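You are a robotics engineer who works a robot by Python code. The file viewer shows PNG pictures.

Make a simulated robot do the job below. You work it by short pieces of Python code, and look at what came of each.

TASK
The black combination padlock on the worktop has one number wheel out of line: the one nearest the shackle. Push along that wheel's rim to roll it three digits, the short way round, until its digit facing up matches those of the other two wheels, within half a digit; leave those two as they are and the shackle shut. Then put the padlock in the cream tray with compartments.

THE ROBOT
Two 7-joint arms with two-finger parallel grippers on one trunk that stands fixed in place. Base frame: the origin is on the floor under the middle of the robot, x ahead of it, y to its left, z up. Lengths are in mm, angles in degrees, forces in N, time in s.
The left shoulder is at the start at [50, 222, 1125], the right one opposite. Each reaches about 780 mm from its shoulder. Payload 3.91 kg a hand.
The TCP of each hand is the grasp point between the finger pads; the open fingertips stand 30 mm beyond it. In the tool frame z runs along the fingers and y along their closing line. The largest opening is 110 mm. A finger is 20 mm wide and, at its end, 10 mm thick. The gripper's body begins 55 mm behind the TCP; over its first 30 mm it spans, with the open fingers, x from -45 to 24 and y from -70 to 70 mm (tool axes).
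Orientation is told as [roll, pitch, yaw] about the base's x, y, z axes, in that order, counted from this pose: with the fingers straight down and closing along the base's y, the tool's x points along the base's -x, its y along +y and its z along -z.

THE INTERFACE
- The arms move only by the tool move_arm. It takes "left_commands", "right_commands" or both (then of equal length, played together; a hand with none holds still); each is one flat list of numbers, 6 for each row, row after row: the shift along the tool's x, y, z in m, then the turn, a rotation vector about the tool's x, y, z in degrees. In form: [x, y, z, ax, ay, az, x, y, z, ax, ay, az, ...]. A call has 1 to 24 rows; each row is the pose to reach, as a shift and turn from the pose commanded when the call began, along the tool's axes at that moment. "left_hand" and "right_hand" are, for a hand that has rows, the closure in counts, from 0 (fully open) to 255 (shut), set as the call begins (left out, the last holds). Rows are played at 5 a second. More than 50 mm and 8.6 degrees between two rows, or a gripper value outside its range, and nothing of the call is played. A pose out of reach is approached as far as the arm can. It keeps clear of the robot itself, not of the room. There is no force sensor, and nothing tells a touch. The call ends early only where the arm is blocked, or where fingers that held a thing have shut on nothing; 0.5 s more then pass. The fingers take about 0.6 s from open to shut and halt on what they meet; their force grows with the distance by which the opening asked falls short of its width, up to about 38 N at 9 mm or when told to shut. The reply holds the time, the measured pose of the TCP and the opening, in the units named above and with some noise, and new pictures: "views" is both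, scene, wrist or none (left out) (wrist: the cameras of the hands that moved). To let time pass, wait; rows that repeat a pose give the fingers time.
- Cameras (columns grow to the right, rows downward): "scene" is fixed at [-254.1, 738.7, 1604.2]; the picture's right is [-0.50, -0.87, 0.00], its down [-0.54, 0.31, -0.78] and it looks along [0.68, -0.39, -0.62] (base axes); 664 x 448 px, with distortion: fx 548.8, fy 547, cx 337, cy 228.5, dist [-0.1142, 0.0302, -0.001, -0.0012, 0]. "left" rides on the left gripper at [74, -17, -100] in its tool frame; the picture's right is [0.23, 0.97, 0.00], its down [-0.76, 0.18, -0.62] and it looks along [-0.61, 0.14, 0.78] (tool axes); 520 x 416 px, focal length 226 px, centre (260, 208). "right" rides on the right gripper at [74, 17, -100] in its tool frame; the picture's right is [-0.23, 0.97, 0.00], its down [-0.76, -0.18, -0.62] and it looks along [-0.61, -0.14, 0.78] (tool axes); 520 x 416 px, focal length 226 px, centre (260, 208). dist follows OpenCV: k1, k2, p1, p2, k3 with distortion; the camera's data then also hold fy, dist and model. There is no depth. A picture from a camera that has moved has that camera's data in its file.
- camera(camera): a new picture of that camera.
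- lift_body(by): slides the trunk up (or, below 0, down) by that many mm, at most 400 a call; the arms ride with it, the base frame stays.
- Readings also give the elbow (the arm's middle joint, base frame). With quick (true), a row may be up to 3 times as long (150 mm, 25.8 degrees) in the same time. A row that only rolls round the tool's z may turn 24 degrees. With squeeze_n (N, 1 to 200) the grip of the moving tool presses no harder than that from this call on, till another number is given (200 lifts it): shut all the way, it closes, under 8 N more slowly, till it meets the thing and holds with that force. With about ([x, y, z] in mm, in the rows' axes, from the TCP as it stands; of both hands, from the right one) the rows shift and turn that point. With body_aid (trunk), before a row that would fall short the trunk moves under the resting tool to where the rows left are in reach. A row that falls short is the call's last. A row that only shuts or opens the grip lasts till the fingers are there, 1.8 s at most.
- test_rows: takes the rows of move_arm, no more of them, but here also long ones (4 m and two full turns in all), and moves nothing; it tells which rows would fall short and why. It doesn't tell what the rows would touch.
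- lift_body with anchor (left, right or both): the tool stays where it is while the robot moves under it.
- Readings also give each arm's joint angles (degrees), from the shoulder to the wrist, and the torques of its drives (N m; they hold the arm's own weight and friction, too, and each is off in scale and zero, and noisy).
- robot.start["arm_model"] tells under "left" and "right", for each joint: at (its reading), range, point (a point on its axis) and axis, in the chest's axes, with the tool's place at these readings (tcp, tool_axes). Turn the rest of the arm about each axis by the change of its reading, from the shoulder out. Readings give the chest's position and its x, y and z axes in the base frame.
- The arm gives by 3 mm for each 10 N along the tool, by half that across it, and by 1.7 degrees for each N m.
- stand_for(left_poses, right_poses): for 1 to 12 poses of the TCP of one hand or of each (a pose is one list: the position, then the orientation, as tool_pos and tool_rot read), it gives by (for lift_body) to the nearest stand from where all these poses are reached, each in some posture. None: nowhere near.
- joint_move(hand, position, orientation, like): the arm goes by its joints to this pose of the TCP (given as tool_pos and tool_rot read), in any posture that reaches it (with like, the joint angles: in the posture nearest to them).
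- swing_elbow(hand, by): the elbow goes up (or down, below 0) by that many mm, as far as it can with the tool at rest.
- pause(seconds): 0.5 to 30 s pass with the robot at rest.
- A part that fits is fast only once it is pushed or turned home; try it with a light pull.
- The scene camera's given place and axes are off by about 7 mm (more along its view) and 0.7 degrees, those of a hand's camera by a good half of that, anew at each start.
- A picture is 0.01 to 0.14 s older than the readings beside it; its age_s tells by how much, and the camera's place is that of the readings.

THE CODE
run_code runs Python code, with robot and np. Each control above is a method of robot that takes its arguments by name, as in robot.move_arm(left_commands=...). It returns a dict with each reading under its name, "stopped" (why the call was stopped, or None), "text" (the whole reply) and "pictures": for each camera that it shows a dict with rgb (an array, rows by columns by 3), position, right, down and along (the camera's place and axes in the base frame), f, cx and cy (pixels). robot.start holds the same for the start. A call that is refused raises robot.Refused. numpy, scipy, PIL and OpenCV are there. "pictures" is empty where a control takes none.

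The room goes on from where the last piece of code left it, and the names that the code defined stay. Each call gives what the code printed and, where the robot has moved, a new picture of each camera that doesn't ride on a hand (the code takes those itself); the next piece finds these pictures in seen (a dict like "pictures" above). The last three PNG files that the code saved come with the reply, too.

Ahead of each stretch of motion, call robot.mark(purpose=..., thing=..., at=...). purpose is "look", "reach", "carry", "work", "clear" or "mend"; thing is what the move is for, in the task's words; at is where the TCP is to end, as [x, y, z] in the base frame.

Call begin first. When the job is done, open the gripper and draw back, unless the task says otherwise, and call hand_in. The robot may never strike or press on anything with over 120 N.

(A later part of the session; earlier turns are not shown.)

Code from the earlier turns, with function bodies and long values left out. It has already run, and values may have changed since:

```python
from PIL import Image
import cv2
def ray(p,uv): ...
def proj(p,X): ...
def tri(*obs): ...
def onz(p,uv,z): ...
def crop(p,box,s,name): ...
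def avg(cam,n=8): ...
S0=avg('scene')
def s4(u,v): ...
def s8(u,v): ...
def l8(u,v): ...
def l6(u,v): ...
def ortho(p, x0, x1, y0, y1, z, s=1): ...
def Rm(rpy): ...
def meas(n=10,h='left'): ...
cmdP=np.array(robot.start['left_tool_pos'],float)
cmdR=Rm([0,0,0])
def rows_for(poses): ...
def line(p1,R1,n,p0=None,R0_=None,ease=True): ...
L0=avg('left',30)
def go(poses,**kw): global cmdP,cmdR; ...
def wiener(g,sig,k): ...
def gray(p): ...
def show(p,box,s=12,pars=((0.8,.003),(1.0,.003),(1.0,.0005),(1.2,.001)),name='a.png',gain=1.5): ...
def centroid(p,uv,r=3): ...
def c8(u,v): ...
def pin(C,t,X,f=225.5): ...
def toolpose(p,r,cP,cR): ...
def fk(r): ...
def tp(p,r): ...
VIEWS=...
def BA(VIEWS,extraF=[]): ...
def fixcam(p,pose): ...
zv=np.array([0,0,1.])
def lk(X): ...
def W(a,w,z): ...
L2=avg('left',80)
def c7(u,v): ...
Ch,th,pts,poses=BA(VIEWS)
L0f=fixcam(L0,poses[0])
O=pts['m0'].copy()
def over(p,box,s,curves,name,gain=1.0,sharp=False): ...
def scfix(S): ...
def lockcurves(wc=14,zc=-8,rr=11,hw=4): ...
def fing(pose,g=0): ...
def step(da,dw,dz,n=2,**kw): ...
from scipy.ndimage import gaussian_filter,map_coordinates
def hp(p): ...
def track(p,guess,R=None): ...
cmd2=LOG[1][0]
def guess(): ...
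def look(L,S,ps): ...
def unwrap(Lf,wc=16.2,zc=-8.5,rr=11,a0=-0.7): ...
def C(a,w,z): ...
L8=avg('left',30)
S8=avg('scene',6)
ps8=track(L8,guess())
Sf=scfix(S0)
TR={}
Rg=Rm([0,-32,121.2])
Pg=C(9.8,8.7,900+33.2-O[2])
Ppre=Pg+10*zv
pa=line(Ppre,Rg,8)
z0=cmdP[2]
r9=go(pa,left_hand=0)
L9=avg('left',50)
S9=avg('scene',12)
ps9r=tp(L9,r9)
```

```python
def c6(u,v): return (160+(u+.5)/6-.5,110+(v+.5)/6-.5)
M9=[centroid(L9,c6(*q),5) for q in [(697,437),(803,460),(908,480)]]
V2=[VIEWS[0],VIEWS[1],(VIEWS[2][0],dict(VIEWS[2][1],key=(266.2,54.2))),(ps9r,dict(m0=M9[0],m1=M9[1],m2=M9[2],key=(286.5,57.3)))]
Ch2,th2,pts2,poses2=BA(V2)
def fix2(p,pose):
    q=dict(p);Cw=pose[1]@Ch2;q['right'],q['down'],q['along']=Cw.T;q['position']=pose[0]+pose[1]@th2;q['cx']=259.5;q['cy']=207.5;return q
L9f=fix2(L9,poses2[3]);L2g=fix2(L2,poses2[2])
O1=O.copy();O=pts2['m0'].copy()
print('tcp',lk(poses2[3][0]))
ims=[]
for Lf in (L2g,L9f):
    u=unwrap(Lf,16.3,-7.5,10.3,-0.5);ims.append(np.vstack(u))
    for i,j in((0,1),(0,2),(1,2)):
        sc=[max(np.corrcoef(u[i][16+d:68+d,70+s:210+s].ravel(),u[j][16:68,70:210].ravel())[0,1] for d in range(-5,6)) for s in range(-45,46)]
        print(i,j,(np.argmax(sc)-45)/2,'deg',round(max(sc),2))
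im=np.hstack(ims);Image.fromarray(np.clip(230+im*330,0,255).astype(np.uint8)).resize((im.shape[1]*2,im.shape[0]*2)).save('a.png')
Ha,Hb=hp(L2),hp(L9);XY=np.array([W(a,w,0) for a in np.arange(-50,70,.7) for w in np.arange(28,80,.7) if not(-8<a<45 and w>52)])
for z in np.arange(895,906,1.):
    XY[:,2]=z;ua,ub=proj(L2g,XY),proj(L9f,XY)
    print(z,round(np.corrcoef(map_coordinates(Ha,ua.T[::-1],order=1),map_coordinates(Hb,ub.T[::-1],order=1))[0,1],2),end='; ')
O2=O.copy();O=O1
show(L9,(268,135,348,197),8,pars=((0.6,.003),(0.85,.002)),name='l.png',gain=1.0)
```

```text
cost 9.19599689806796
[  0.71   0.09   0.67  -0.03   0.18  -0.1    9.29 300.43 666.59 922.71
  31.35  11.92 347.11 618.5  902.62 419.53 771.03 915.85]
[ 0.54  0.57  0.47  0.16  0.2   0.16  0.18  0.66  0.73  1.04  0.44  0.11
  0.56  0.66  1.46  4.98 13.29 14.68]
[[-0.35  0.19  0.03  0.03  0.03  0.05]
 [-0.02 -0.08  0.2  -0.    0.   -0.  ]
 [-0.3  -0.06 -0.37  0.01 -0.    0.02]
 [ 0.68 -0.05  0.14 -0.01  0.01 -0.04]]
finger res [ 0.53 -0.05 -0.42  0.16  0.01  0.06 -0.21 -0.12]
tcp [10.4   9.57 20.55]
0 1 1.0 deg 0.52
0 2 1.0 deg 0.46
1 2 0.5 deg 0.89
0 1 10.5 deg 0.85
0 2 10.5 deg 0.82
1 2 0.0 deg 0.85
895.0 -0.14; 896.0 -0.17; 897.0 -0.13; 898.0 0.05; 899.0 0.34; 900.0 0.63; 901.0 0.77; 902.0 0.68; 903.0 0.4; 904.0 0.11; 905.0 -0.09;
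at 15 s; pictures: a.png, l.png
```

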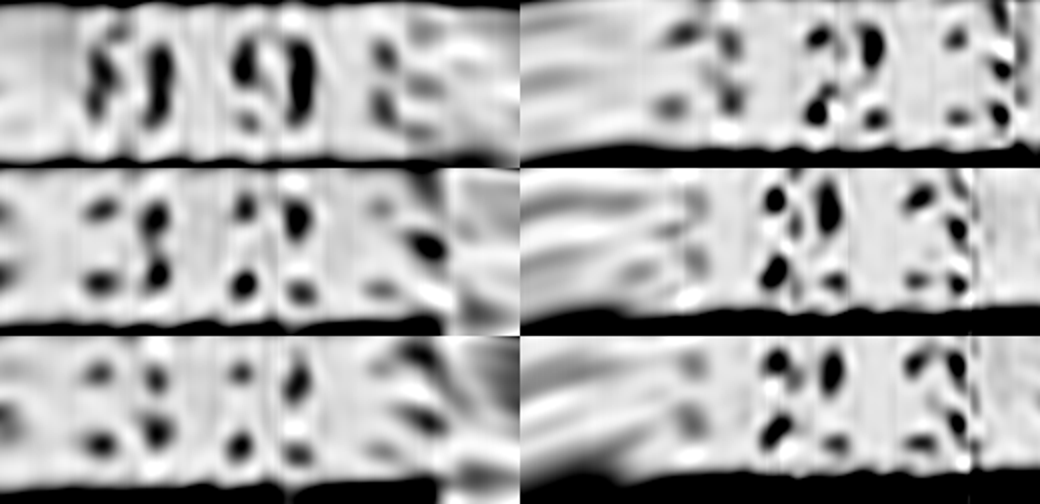

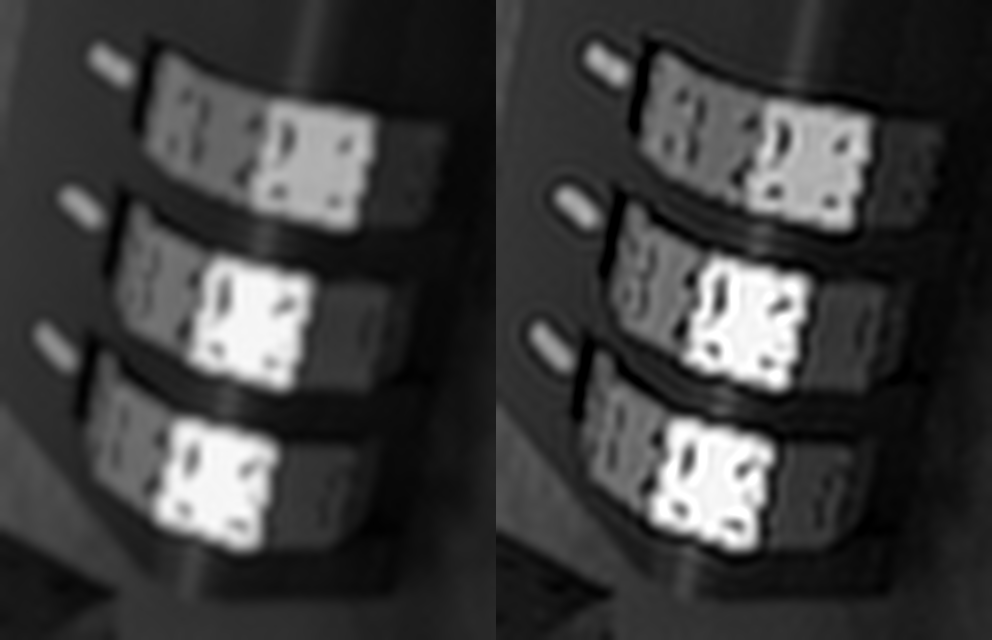

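```python
O=O2
print('shackle tip',lk(onz(L2g,c7(2,320),O[2]-10.8)),'legs',lk(onz(L2g,c7(320,245),O[2]-10.8)),lk(onz(L2g,c7(280,488),O[2]-10.8)),'bottom',lk(onz(L2g,c7(850,500),O[2]-1)))
robot.mark(purpose='reach',thing='black combination padlock',at=[float(x) for x in cmdP-9*zv])
step(-0.5,-0.7,-9,2)
r10=go([(cmdP,cmdR)],left_hand=255,squeeze_n=18)
L10=avg('left',10);S10=avg('scene',6)
crop(L10,(160,110,370,240),5,'l.png');crop(S10,(150,320,260,410),8,'r.png')
```

```text
shackle tip [ 53.59  -0.3  -10.8 ] legs [ 23.67  14.46 -10.8 ] [ 23.61 -13.21 -10.8 ] bottom [-33.21   4.04  -1.  ]
stopped None t 15.4 cmd [313.1  663.22 935.31] pos [313.0, 662.8, 933.9] rot [0.0, -31.9, 121.5] open 109.5
  q [-27.8, 118.0, -11.7, 79.3, 94.8, -70.1, 118.6] tau [6.8, 11.88, 4.66, -2.88, -0.62, -0.11, 0.04] chest [-0.7, 0.2, 1124.9]
stopped None t 17.1 cmd [313.1  663.22 935.31] pos [313.0, 662.6, 934.0] rot [0.0, -31.8, 121.2] open 88.3
  q [-27.7, 118.0, -11.7, 79.3, 94.8, -70.1, 118.6] tau [6.73, 11.9, 4.61, -3.26, -0.41, -0.28, -0.05] chest [-0.7, 0.2, 1124.9]
at 17 s; pictures: scene, l.png, r.png
```

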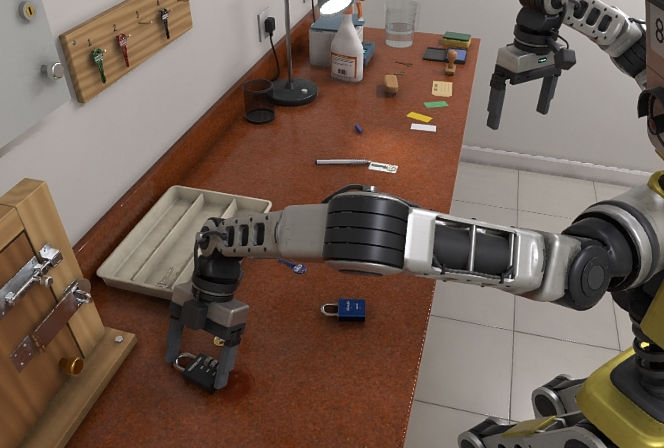

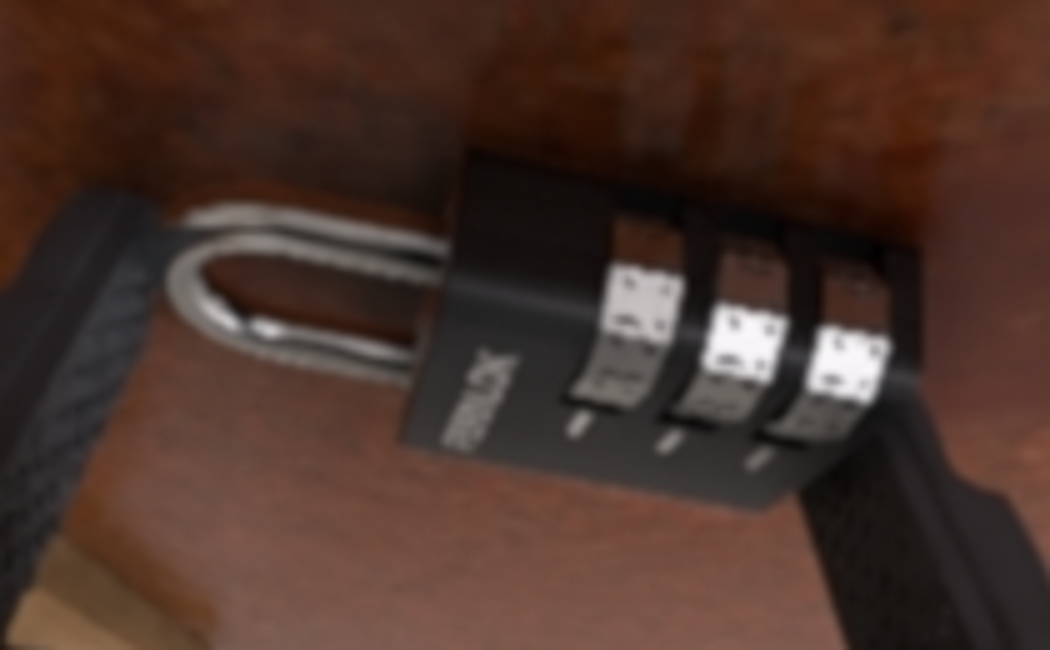

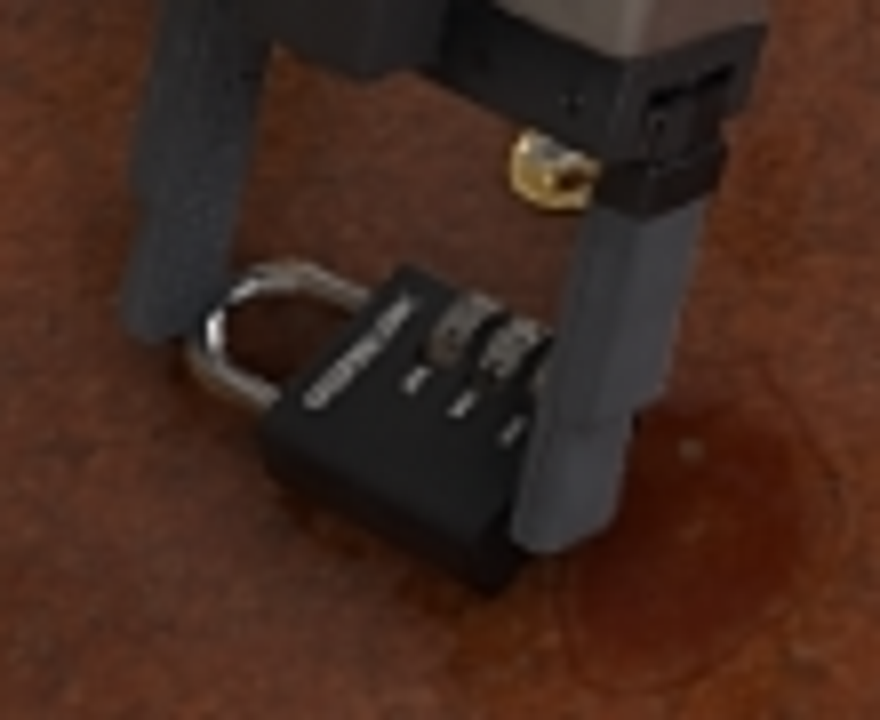

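```python
zg=cmdP[2];Rt_=Rm([0,-32,44.6]);Pt=np.array([608.,566.,zg])
robot.mark(purpose='carry',thing='black combination padlock',at=[608.,566.,float(zg+3)])
r11=go([(cmdP+5*zv,cmdR),(cmdP+15*zv,cmdR)])
L11=avg('left',8)
def c5(u,v): return (160+(u+.5)/5-.5,110+(v+.5)/5-.5)
def marks(L): return np.array([centroid(L,c5(*q),5) for q in [(580,423),(672,442),(760,458)]])
d=marks(L11)-marks(L10);print(d)
if np.abs(d).max()<2.5:
    p0=cmdP.copy();N=16;pa=[]
    for i in range(1,N+1):
        t=np.clip((i-1)/(N-1),0,1);s=t*t*(3-2*t)
        p=p0+(Pt-p0)*s;p[2]=zg+np.interp(i,[0,1,2,3,4,6,12,14,16],[15,32,48,60,67,72,70,63,52])
        pa.append((p,Rm([0,-32,121.2+(44.6-121.2)*s])))
    print(robot.test_rows(left_commands=rows_for(pa+[(Pt,Rt_)]))['text'])
    r12=go(pa)
    L12=avg('left',12);S12=avg('scene',6);print(marks(L12)-marks(L10))
    crop(L12,(0,0,520,416),2,'l.png');crop(S12,(80,150,300,320),5,'r.png')
else: crop(L11,(160,110,370,240),5,'l.png')
```

```text
stopped None t 18.0 cmd [313.1  663.22 950.31] pos [312.6, 662.6, 949.5] rot [0.0, -31.8, 121.2] open 88.3
  q [-24.6, 118.9, -12.8, 79.8, 95.3, -71.8, 117.6] tau [6.83, 13.54, 4.71, -3.82, -0.65, -0.39, 0.01] chest [-0.7, 0.4, 1124.9]
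[[ 0.   -0.  ]
 [ 0.01 -0.  ]
 [-0.08  0.05]]
left hand would fall short: row 17 (row 17: joint 1, 2 at its end (1 is at the shoulder); short by 18.0 mm and 0.0 degrees; another posture of the arm reaches the last pose; with body_aid the robot looks for a place from which the rows are in reach)
stopped None t 21.6 cmd [608.   566.   987.31] pos [609.1, 566.9, 984.8] rot [0.0, -32.2, 44.5] open 88.3
  q [-66.2, 138.0, 29.8, 43.5, 114.0, -49.9, 40.5] tau [15.12, 5.22, 3.65, -4.55, -0.57, 0.54, 0.04] chest [-0.5, 0.3, 1124.5]
[[-0.15 -0.07]
 [-0.04  0.07]
 [ 0.06 -0.1 ]]
at 22 s; pictures: scene, l.png, r.png
```

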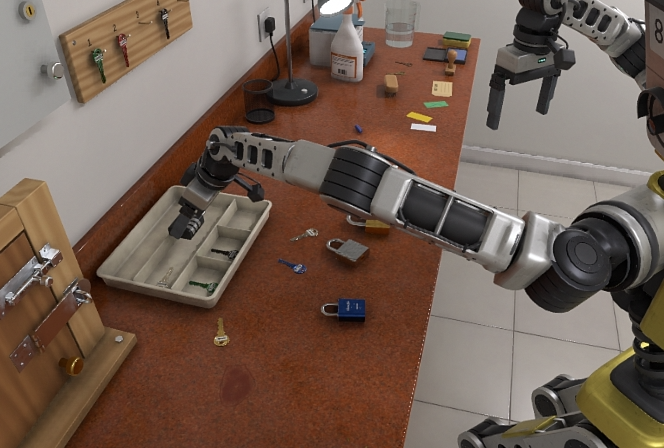

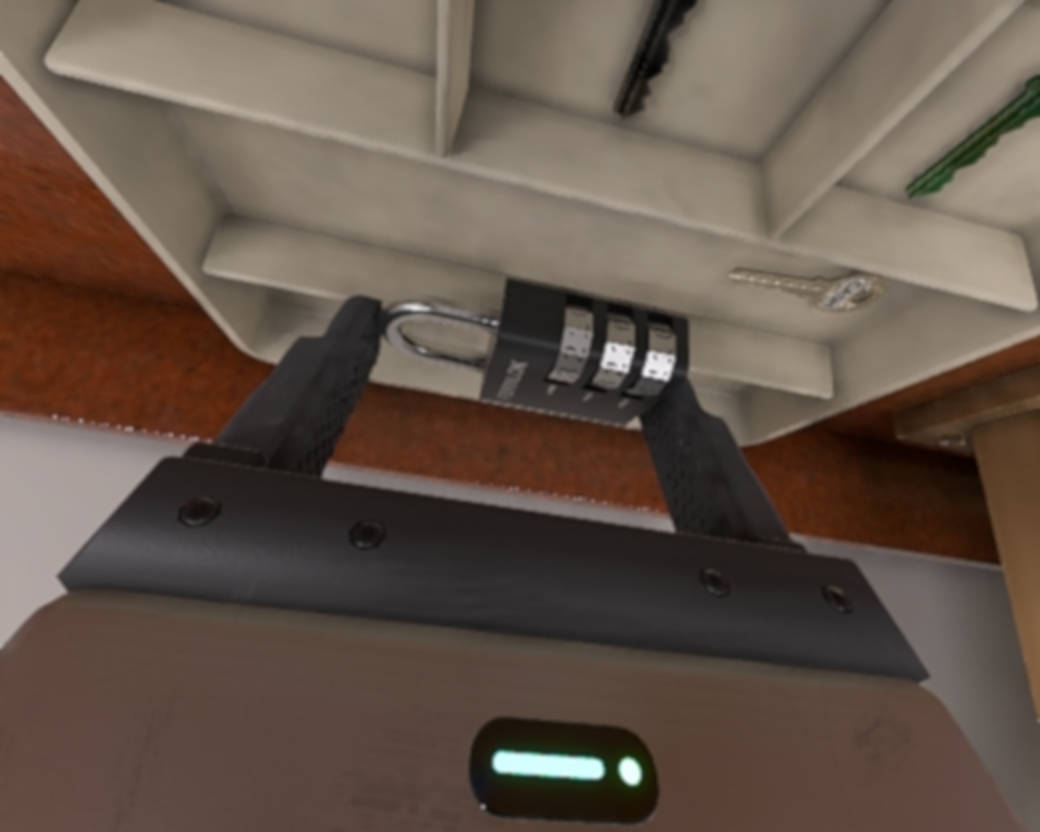

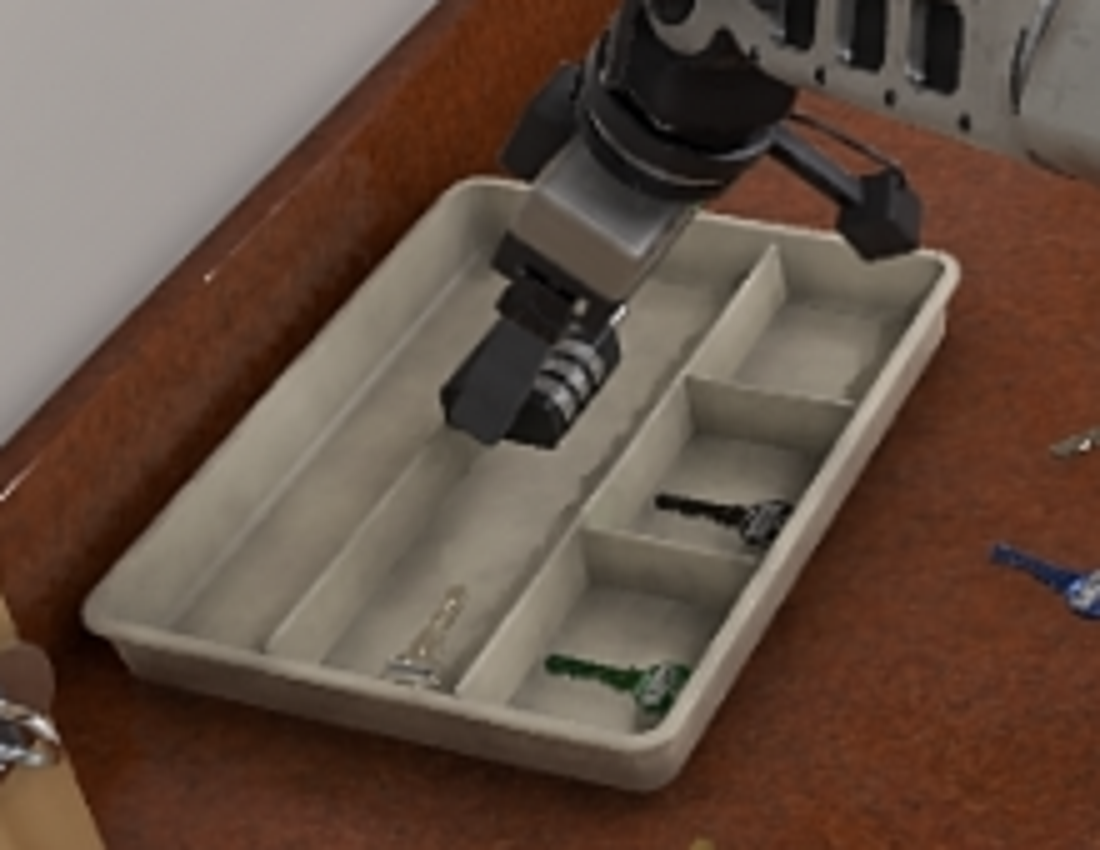

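```python
ps12=tp(L12,r12);print(ps12[0],fk(r12),tp(L10,r10)[0],fk(r10))
L12f=fix2(L12,ps12);L0g=fix2(L0,poses2[0])
def h2(u,v): return ((u+.5)/2-.5,(v+.5)/2-.5)
def ns(X): return np.array([(X[0]+X[1])/2**.5,(X[0]-X[1])/2**.5,X[2]])
for n,a,b,c in [('d1',(622,117),(250,645),(48,70)),('d2',(489,95),(352,757),(203,271)),('d1b',(366,470),(955,322),(1037,308)),('d2b',(212,438),(1012,484),(832,397)),('x1',(551,223),(452,552),(442,157)),('x2',(468,342),(686,442),(773,240)),('blk tip',(526,321),(550,445),(625,113)),('grn tip',(437,452),(795,332),(908,192))]:
    X,e=tri((L0g,l6(*b)),(L12f,h2(*c)));X3,e3=tri((Sf,s4(*a)),(L0g,l6(*b)),(L12f,h2(*c)));print(n,ns(X),e,ns(X3),e3,ns(onz(L12f,h2(*c),936 if 'tip' not in n else 905)))
print('silver tip',ns(onz(L12f,h2(730,274),905)),ns(tri((Sf,s4(366,388)),(L12f,h2(730,274)))[0]))
for q in [(235,217),(490,272),(800,338),(480,90),(760,160)]: print('floor line',[ns(onz(L12f,h2(*q),z)) for z in(902,906)])
print('tcp',ns(ps12[0]))
for dz in (-10,-20,-30,-49): print(dz,robot.test_rows(left_commands=rows_for([(cmdP+dz*zv,cmdR)]))['text'])
```

```text
[609.63 566.65 984.91] (array([609.1 , 565.99, 985.65]), array([  0.03, -32.11,  44.49])) [313.28 663.56 934.24] (array([313.34, 663.76, 934.1 ]), array([ -0.08, -31.89, 121.42]))
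d1 [801.73 147.85 936.12] [1.3, 1.3] [800.21 146.46 939.02] [1.7, 1.8, 1.3] [803.5  148.37 936.  ]
d2 [876.01 147.18 936.24] [0.7, 0.7] [878.41 148.67 936.22] [3.1, 1.9, 1.5] [875.81 147.9  936.  ]
d1b [ 806.67 -125.68  929.5 ] [0.1, 0.1] [ 805.2  -123.38  932.53] [2.1, 2.0, 1.4] [ 800.9  -114.59  936.  ]
d2b [ 883.83 -124.89  930.33] [0.1, 0.1] [ 882.76 -123.59  932.33] [2.0, 1.3, 1.2] [ 874.33 -115.14  936.  ]
x1 [806.77  61.79 928.46] [0.4, 0.4] [802.08  60.55 934.21] [0.3, 0.8, 0.6] [800.39  60.88 936.  ]
x2 [804.76 -32.1  930.38] [0.5, 0.5] [802.87 -31.23 932.43] [0.7, 1.1, 0.9] [800.33 -27.82 936.  ]
blk tip [803.06  14.36 898.92] [0.5, 0.5] [798.06  14.98 907.03] [1.3, 2.2, 1.3] [799.6   15.74 905.  ]
grn tip [803.8  -81.14 899.04] [0.2, 0.2] [800.49 -78.43 903.91] [1.5, 2.5, 1.6] [799.57 -75.21 905.  ]
silver tip [849.43 -49.81 905.  ] [850.46 -49.4  906.34]
floor line [array([885.88, 151.28, 902.  ]), array([880.52, 147.97, 906.  ])]
floor line [array([885.12,  43.41, 902.  ]), array([879.78,  43.5 , 906.  ])]
floor line [array([ 883.36, -110.4 ,  902.  ]), array([ 878.08, -105.47,  906.  ])]
floor line [array([806.3 ,  56.13, 902.  ]), array([803.44,  55.82, 906.  ])]
floor line [array([804.28, -29.29, 902.  ]), array([801.49, -26.91, 906.  ])]
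tcp [831.76  30.39 984.91]
-10 every row is in reach
-20 every row is in reach
-30 every row is in reach
-49 left hand would fall short: row 1 (row 1: joint 1, 2 at its end (1 is at the shoulder); short by 12.0 mm and 0.0 degrees; another posture of the arm reaches the last pose; with body_aid the robot looks for a place from which the rows are in reach)
at 22 s; pictures: scene
```

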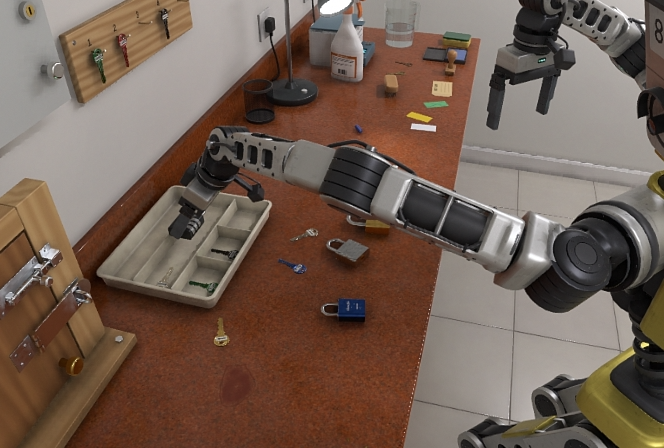

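```python
robot.mark(purpose='carry',thing='black combination padlock',at=[610.,567.,936.])
r13=robot.lift_body(by=-40);print(r13['text'])
cmdP=cmdP-40*zv
L13=avg('left',12);S13=avg('scene',6);ps13=tp(L13,r13);print(ps13[0],marks(L13)-marks(L10))
crop(L13,(0,0,520,416),2,'l.png');crop(S13,(80,150,300,320),5,'r.png')
print(robot.test_rows(left_commands=rows_for([(cmdP+[1,1,-10],cmdR)]))['text'])
```

```text
time: 22.7
left_tool_pos: [609.0, 566.7, 946.3]
left_tool_rot: [0.1, -32.2, 44.5]
left_opening: 88.3
left_joint angles: [-66.4, 138.0, 30.2, 43.4, 113.6, -50.1, 40.6]
left_joint torques: [14.47, 5.5, 4.19, -4.7, -0.41, 0.7, -0.03]
left_elbow: [265.9, 414.2, 1160.2]
right_tool_pos: [339.3, 37.7, 1155.5]
right_tool_rot: [0.0, 0.0, 0.0]
right_opening: 109.8
right_joint angles: [116.2, 3.4, -69.2, 81.9, -65.0, 113.7, -91.4]
right_joint torques: [10.1, 2.25, 4.88, -1.76, -0.05, -0.06, 0.03]
right_elbow: [316.1, -220.0, 1225.0]
trunk travel left (down, up): [-327.0, 155.0]
chest position: [0.2, 0.7, 1084.6]
chest axes: [[1.0, 0.0, 0.0], [0.0, 1.0, -0.0001], [0.0, 0.0001, 1.0]]
[609.04 566.78 946.17] [[-0.15 -0.11]
 [-0.01  0.01]
 [ 0.1  -0.14]]
every row is in reach
at 23 s; pictures: scene, l.png, r.png
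```

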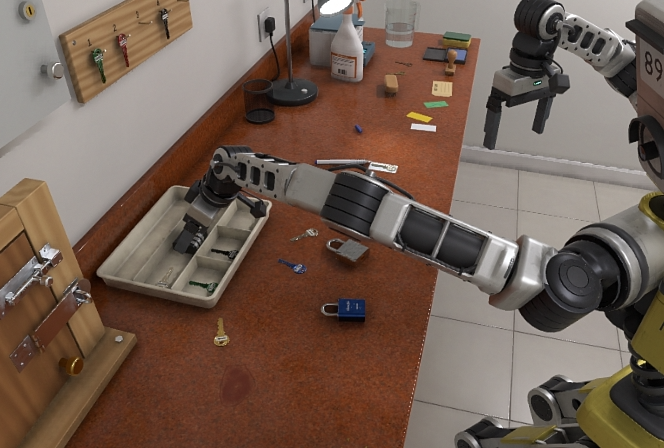

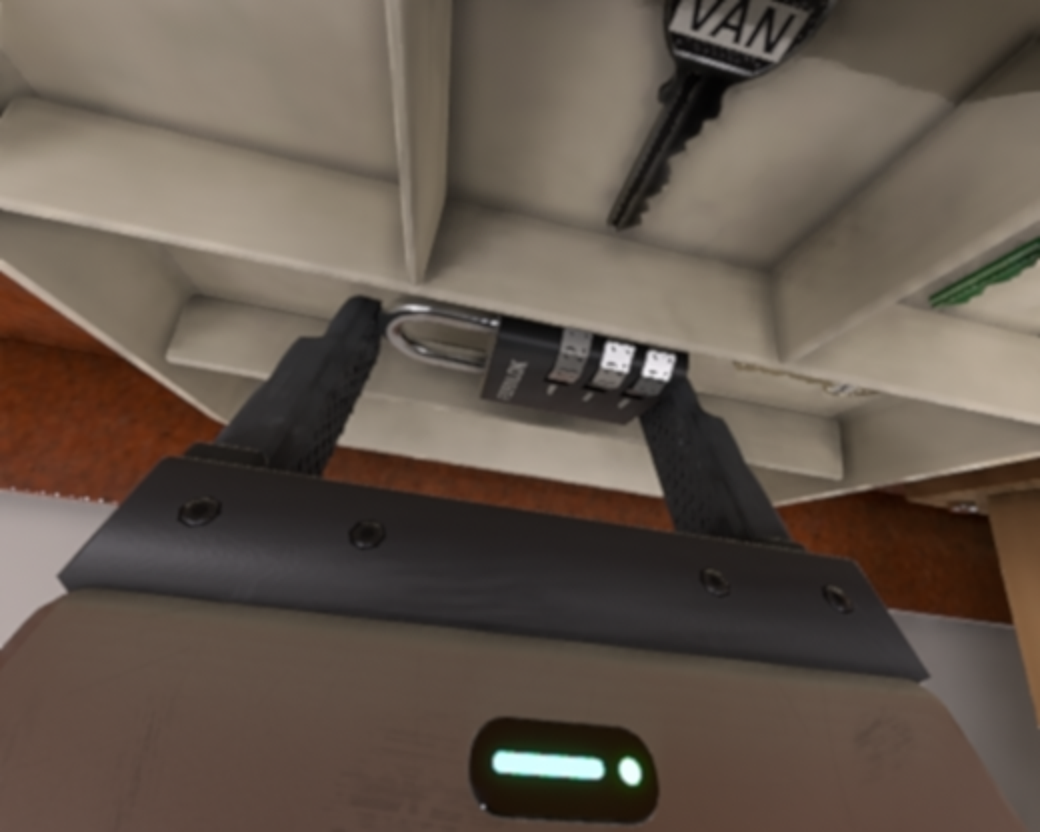

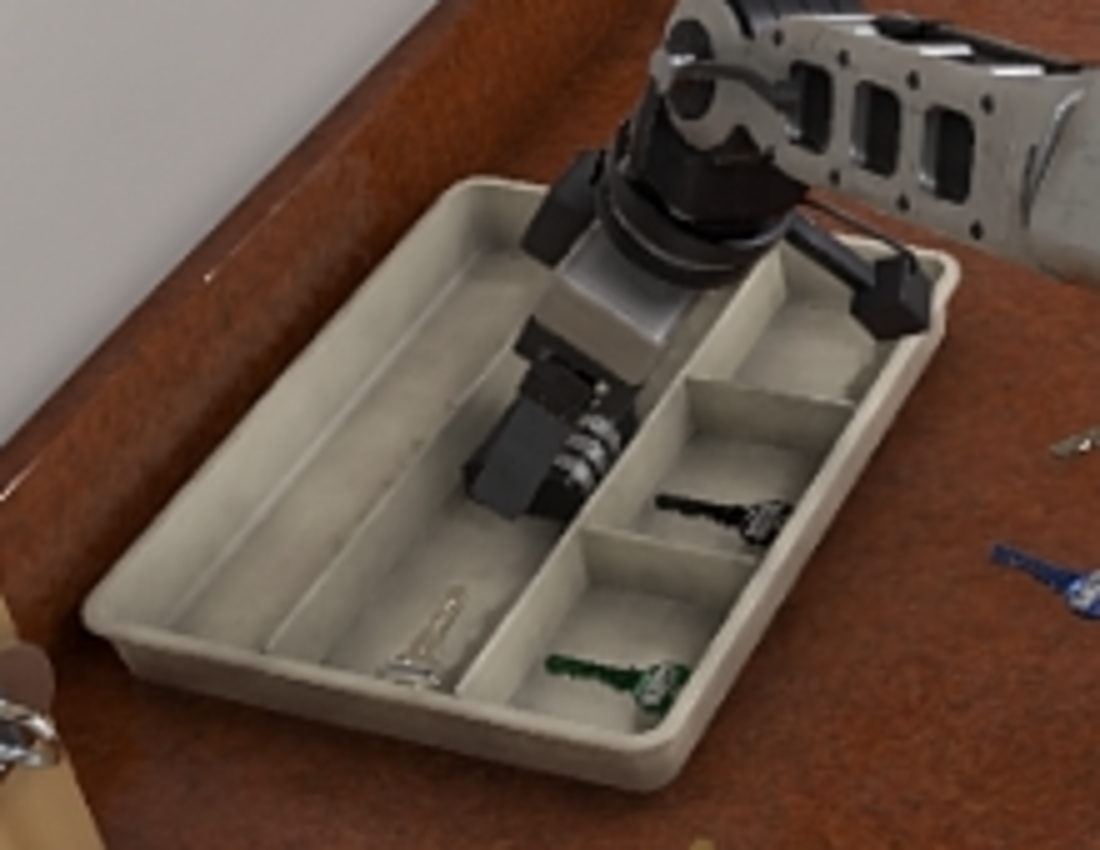

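```python
L13f=fix2(L13,ps13)
print(ns(tri((L12f,h2(625,113)),(L13f,h2(621,227)),(L0g,l6(550,445)))[0]),ns(tri((L12f,h2(442,157)),(L13f,h2(417,286)))[0]))
r14=go([(cmdP+[.7,.7,-5],cmdR),(cmdP+[1,1,-8.3],cmdR),(cmdP+[1,1,-10.3],cmdR)])
L14=avg('left',12);S14=avg('scene',6);ps14=tp(L14,r14);print(ps14[0],marks(L14)-marks(L10))
crop(L14,(0,0,520,416),2,'l.png');crop(S14,(80,150,300,320),5,'r.png')
```

```text
[800.67  14.27 903.22] [805.18  60.8  930.84]
stopped None t 23.7 cmd [609.   567.   937.01] pos [610.9, 565.9, 937.7] rot [0.1, -32.2, 44.6] open 88.3
  q [-66.3, 141.4, 20.8, 42.0, 124.3, -46.4, 38.1] tau [12.45, 4.39, 2.07, -3.78, -0.25, 0.39, 0.01] chest [-0.1, 0.2, 1084.9]
[610.97 566.33 938.46] [[-0.12 -0.18]
 [-0.05  0.02]
 [ 0.19 -0.2 ]]
at 24 s; pictures: scene, l.png, r.png
```

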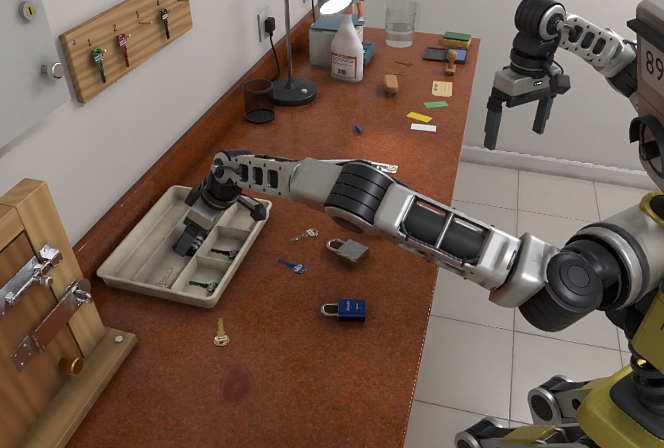

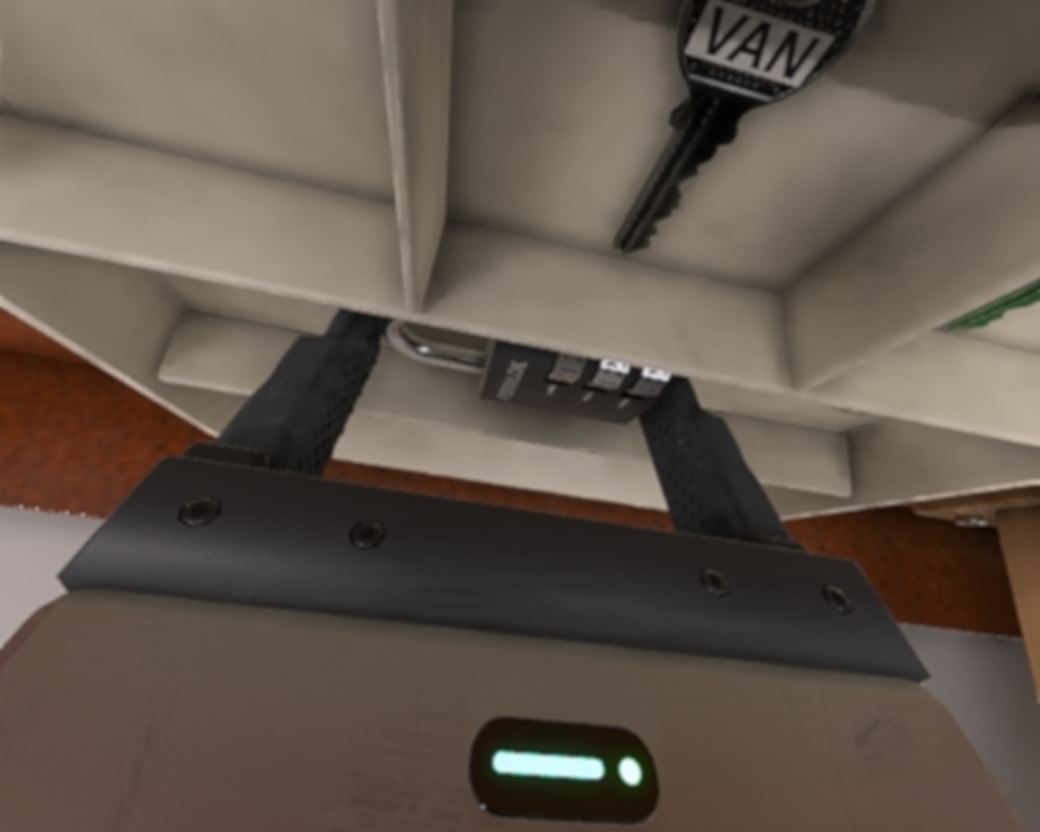

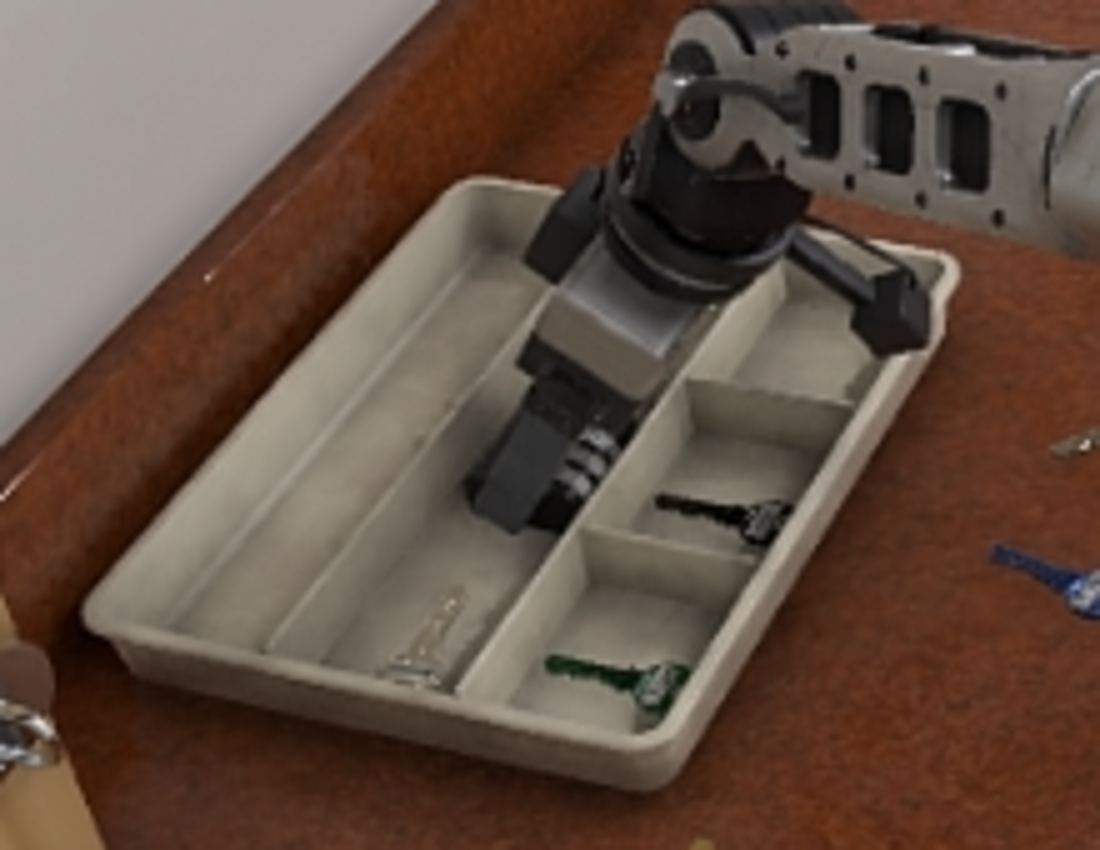

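```python
p0=cmdP.copy()
robot.mark(purpose='clear',thing='black combination padlock',at=[float(x) for x in p0+[-35,-35,130]])
r15=go([(cmdP,cmdR)],left_hand=0)
if r15['left_opening']>100:
    r16=go([(p0+d,cmdR) for d in ([0,0,10],[-2,-2,32],[-8,-8,62],[-18,-18,92],[-29,-29,118],[-35,-35,130])])
L16=avg('left',60);S16=avg('scene',15)
crop(L16,(0,0,520,416),2,'l.png');crop(S16,(80,150,300,320),5,'r.png')
c=proj(fix2(L16,tp(L16,r16)),[591,578,925])[0].astype(int);print(c)
show(L16,(c[0]-45,max(0,c[1]-30),c[0]+35,c[1]+35),9,pars=((0.6,.003),(0.85,.002)),name='a.png',gain=1.2)
```

```text
stopped None t 24.3 cmd [609.   567.   937.01] pos [611.0, 566.4, 935.2] rot [0.0, -32.2, 44.6] open 109.8
  q [-66.5, 141.2, 20.8, 42.3, 124.1, -46.0, 38.3] tau [13.18, 3.89, 2.66, -4.34, -0.37, 0.49, -0.06] chest [-0.1, 0.4, 1084.8]
stopped None t 25.9 cmd [ 574.    532.   1067.01] pos [571.9, 531.4, 1063.3] rot [0.1, -32.2, 44.6] open 109.9
  q [-42.5, 138.2, 21.4, 59.0, 112.5, -59.9, 45.4] tau [11.67, 7.9, 4.5, -4.47, -0.38, 0.37, -0.04] chest [0.3, 0.7, 1084.7]
[287  89]
at 26 s; pictures: scene, l.png, r.png, a.png
```

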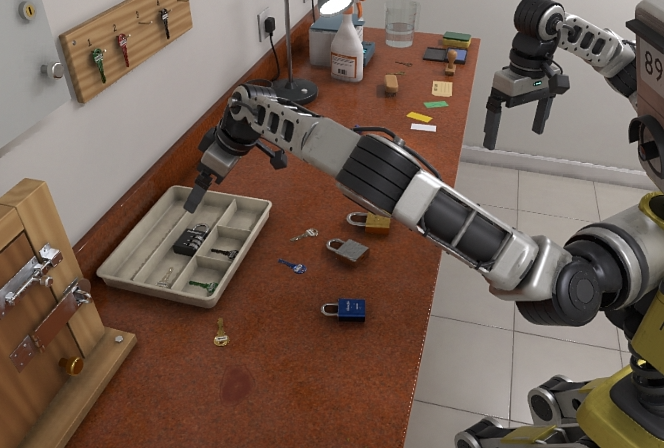

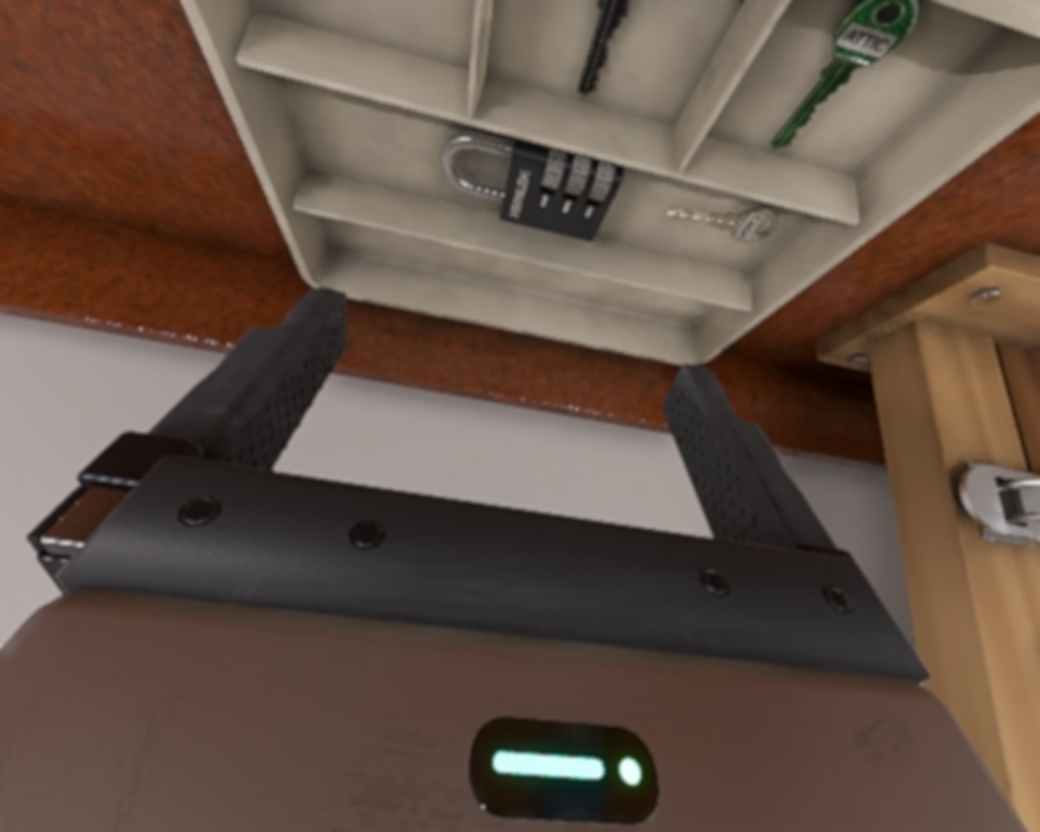

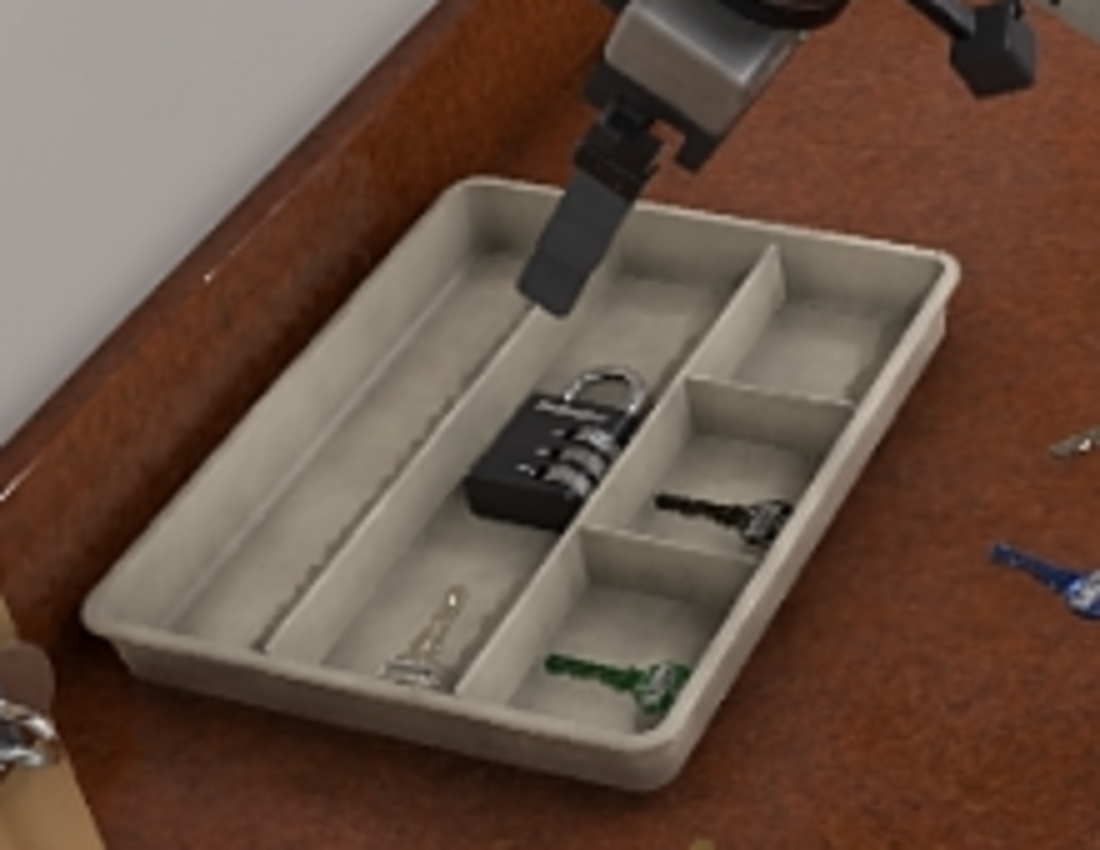

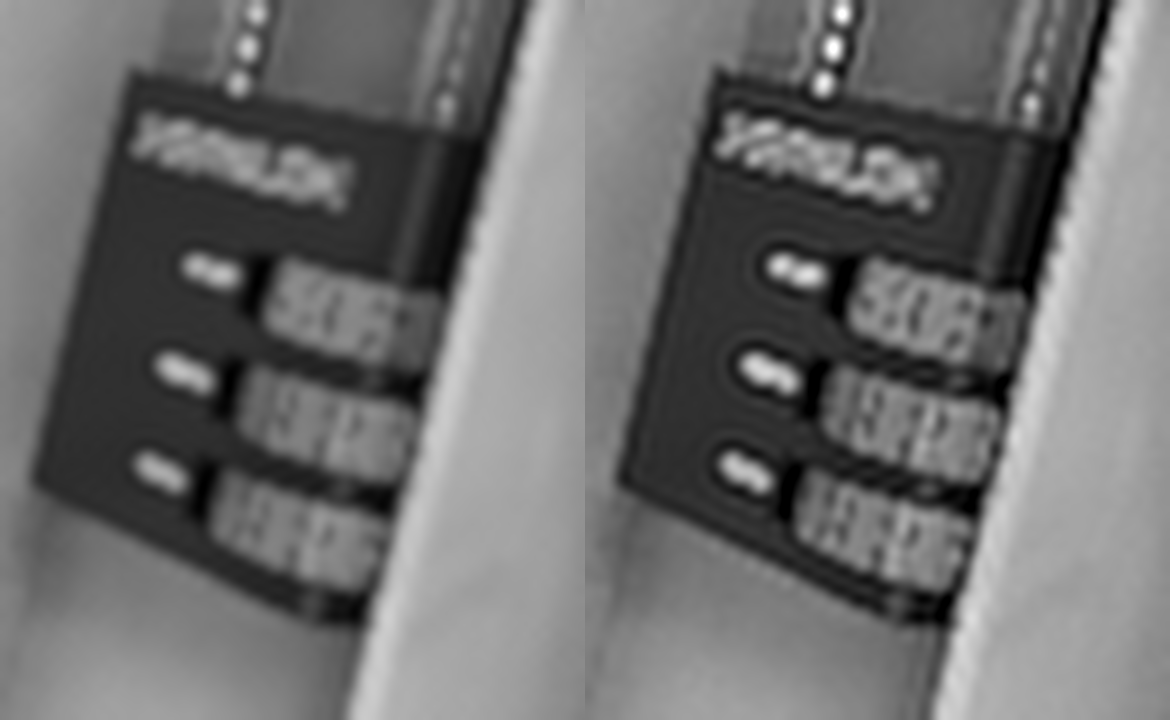

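```python
T=[]
for L in (L10,L13,L14):
    g=wiener(gray(L),0.75,.01)[150:212,268:345]
    T.append(np.rot90(cv2.resize(g,None,fx=7,fy=7,interpolation=cv2.INTER_LANCZOS4),-1))
Image.fromarray(np.clip(np.hstack(T)*1.3,0,255).astype(np.uint8)).save('a.png')
```

```text
at 26 s; pictures: a.png
```

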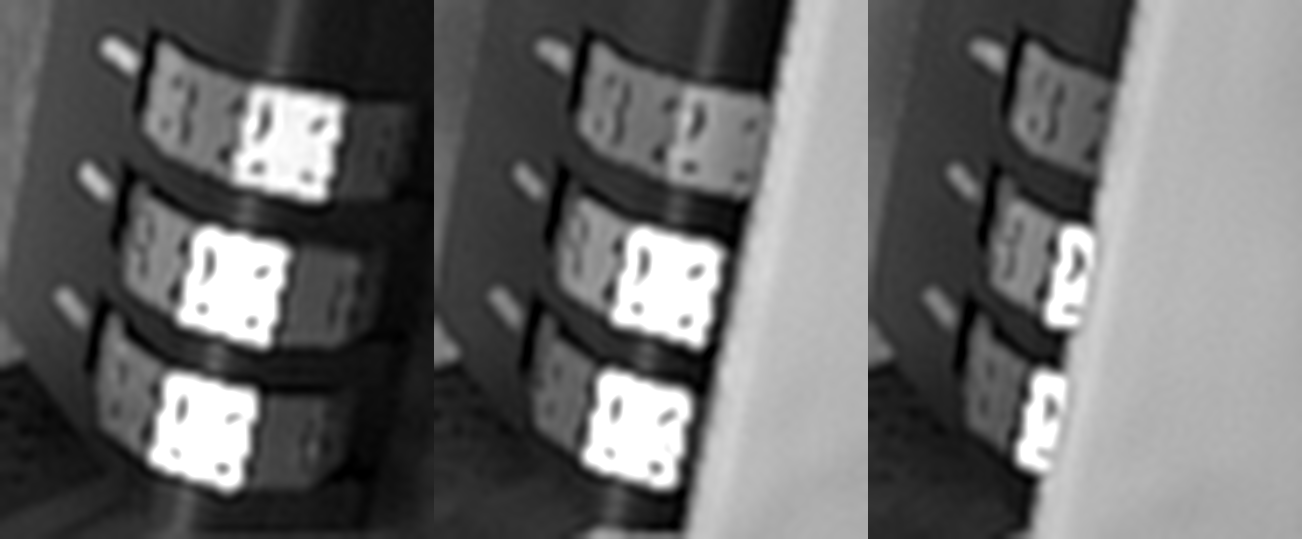

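Request:
hand_in()

```text
Handed in.
```

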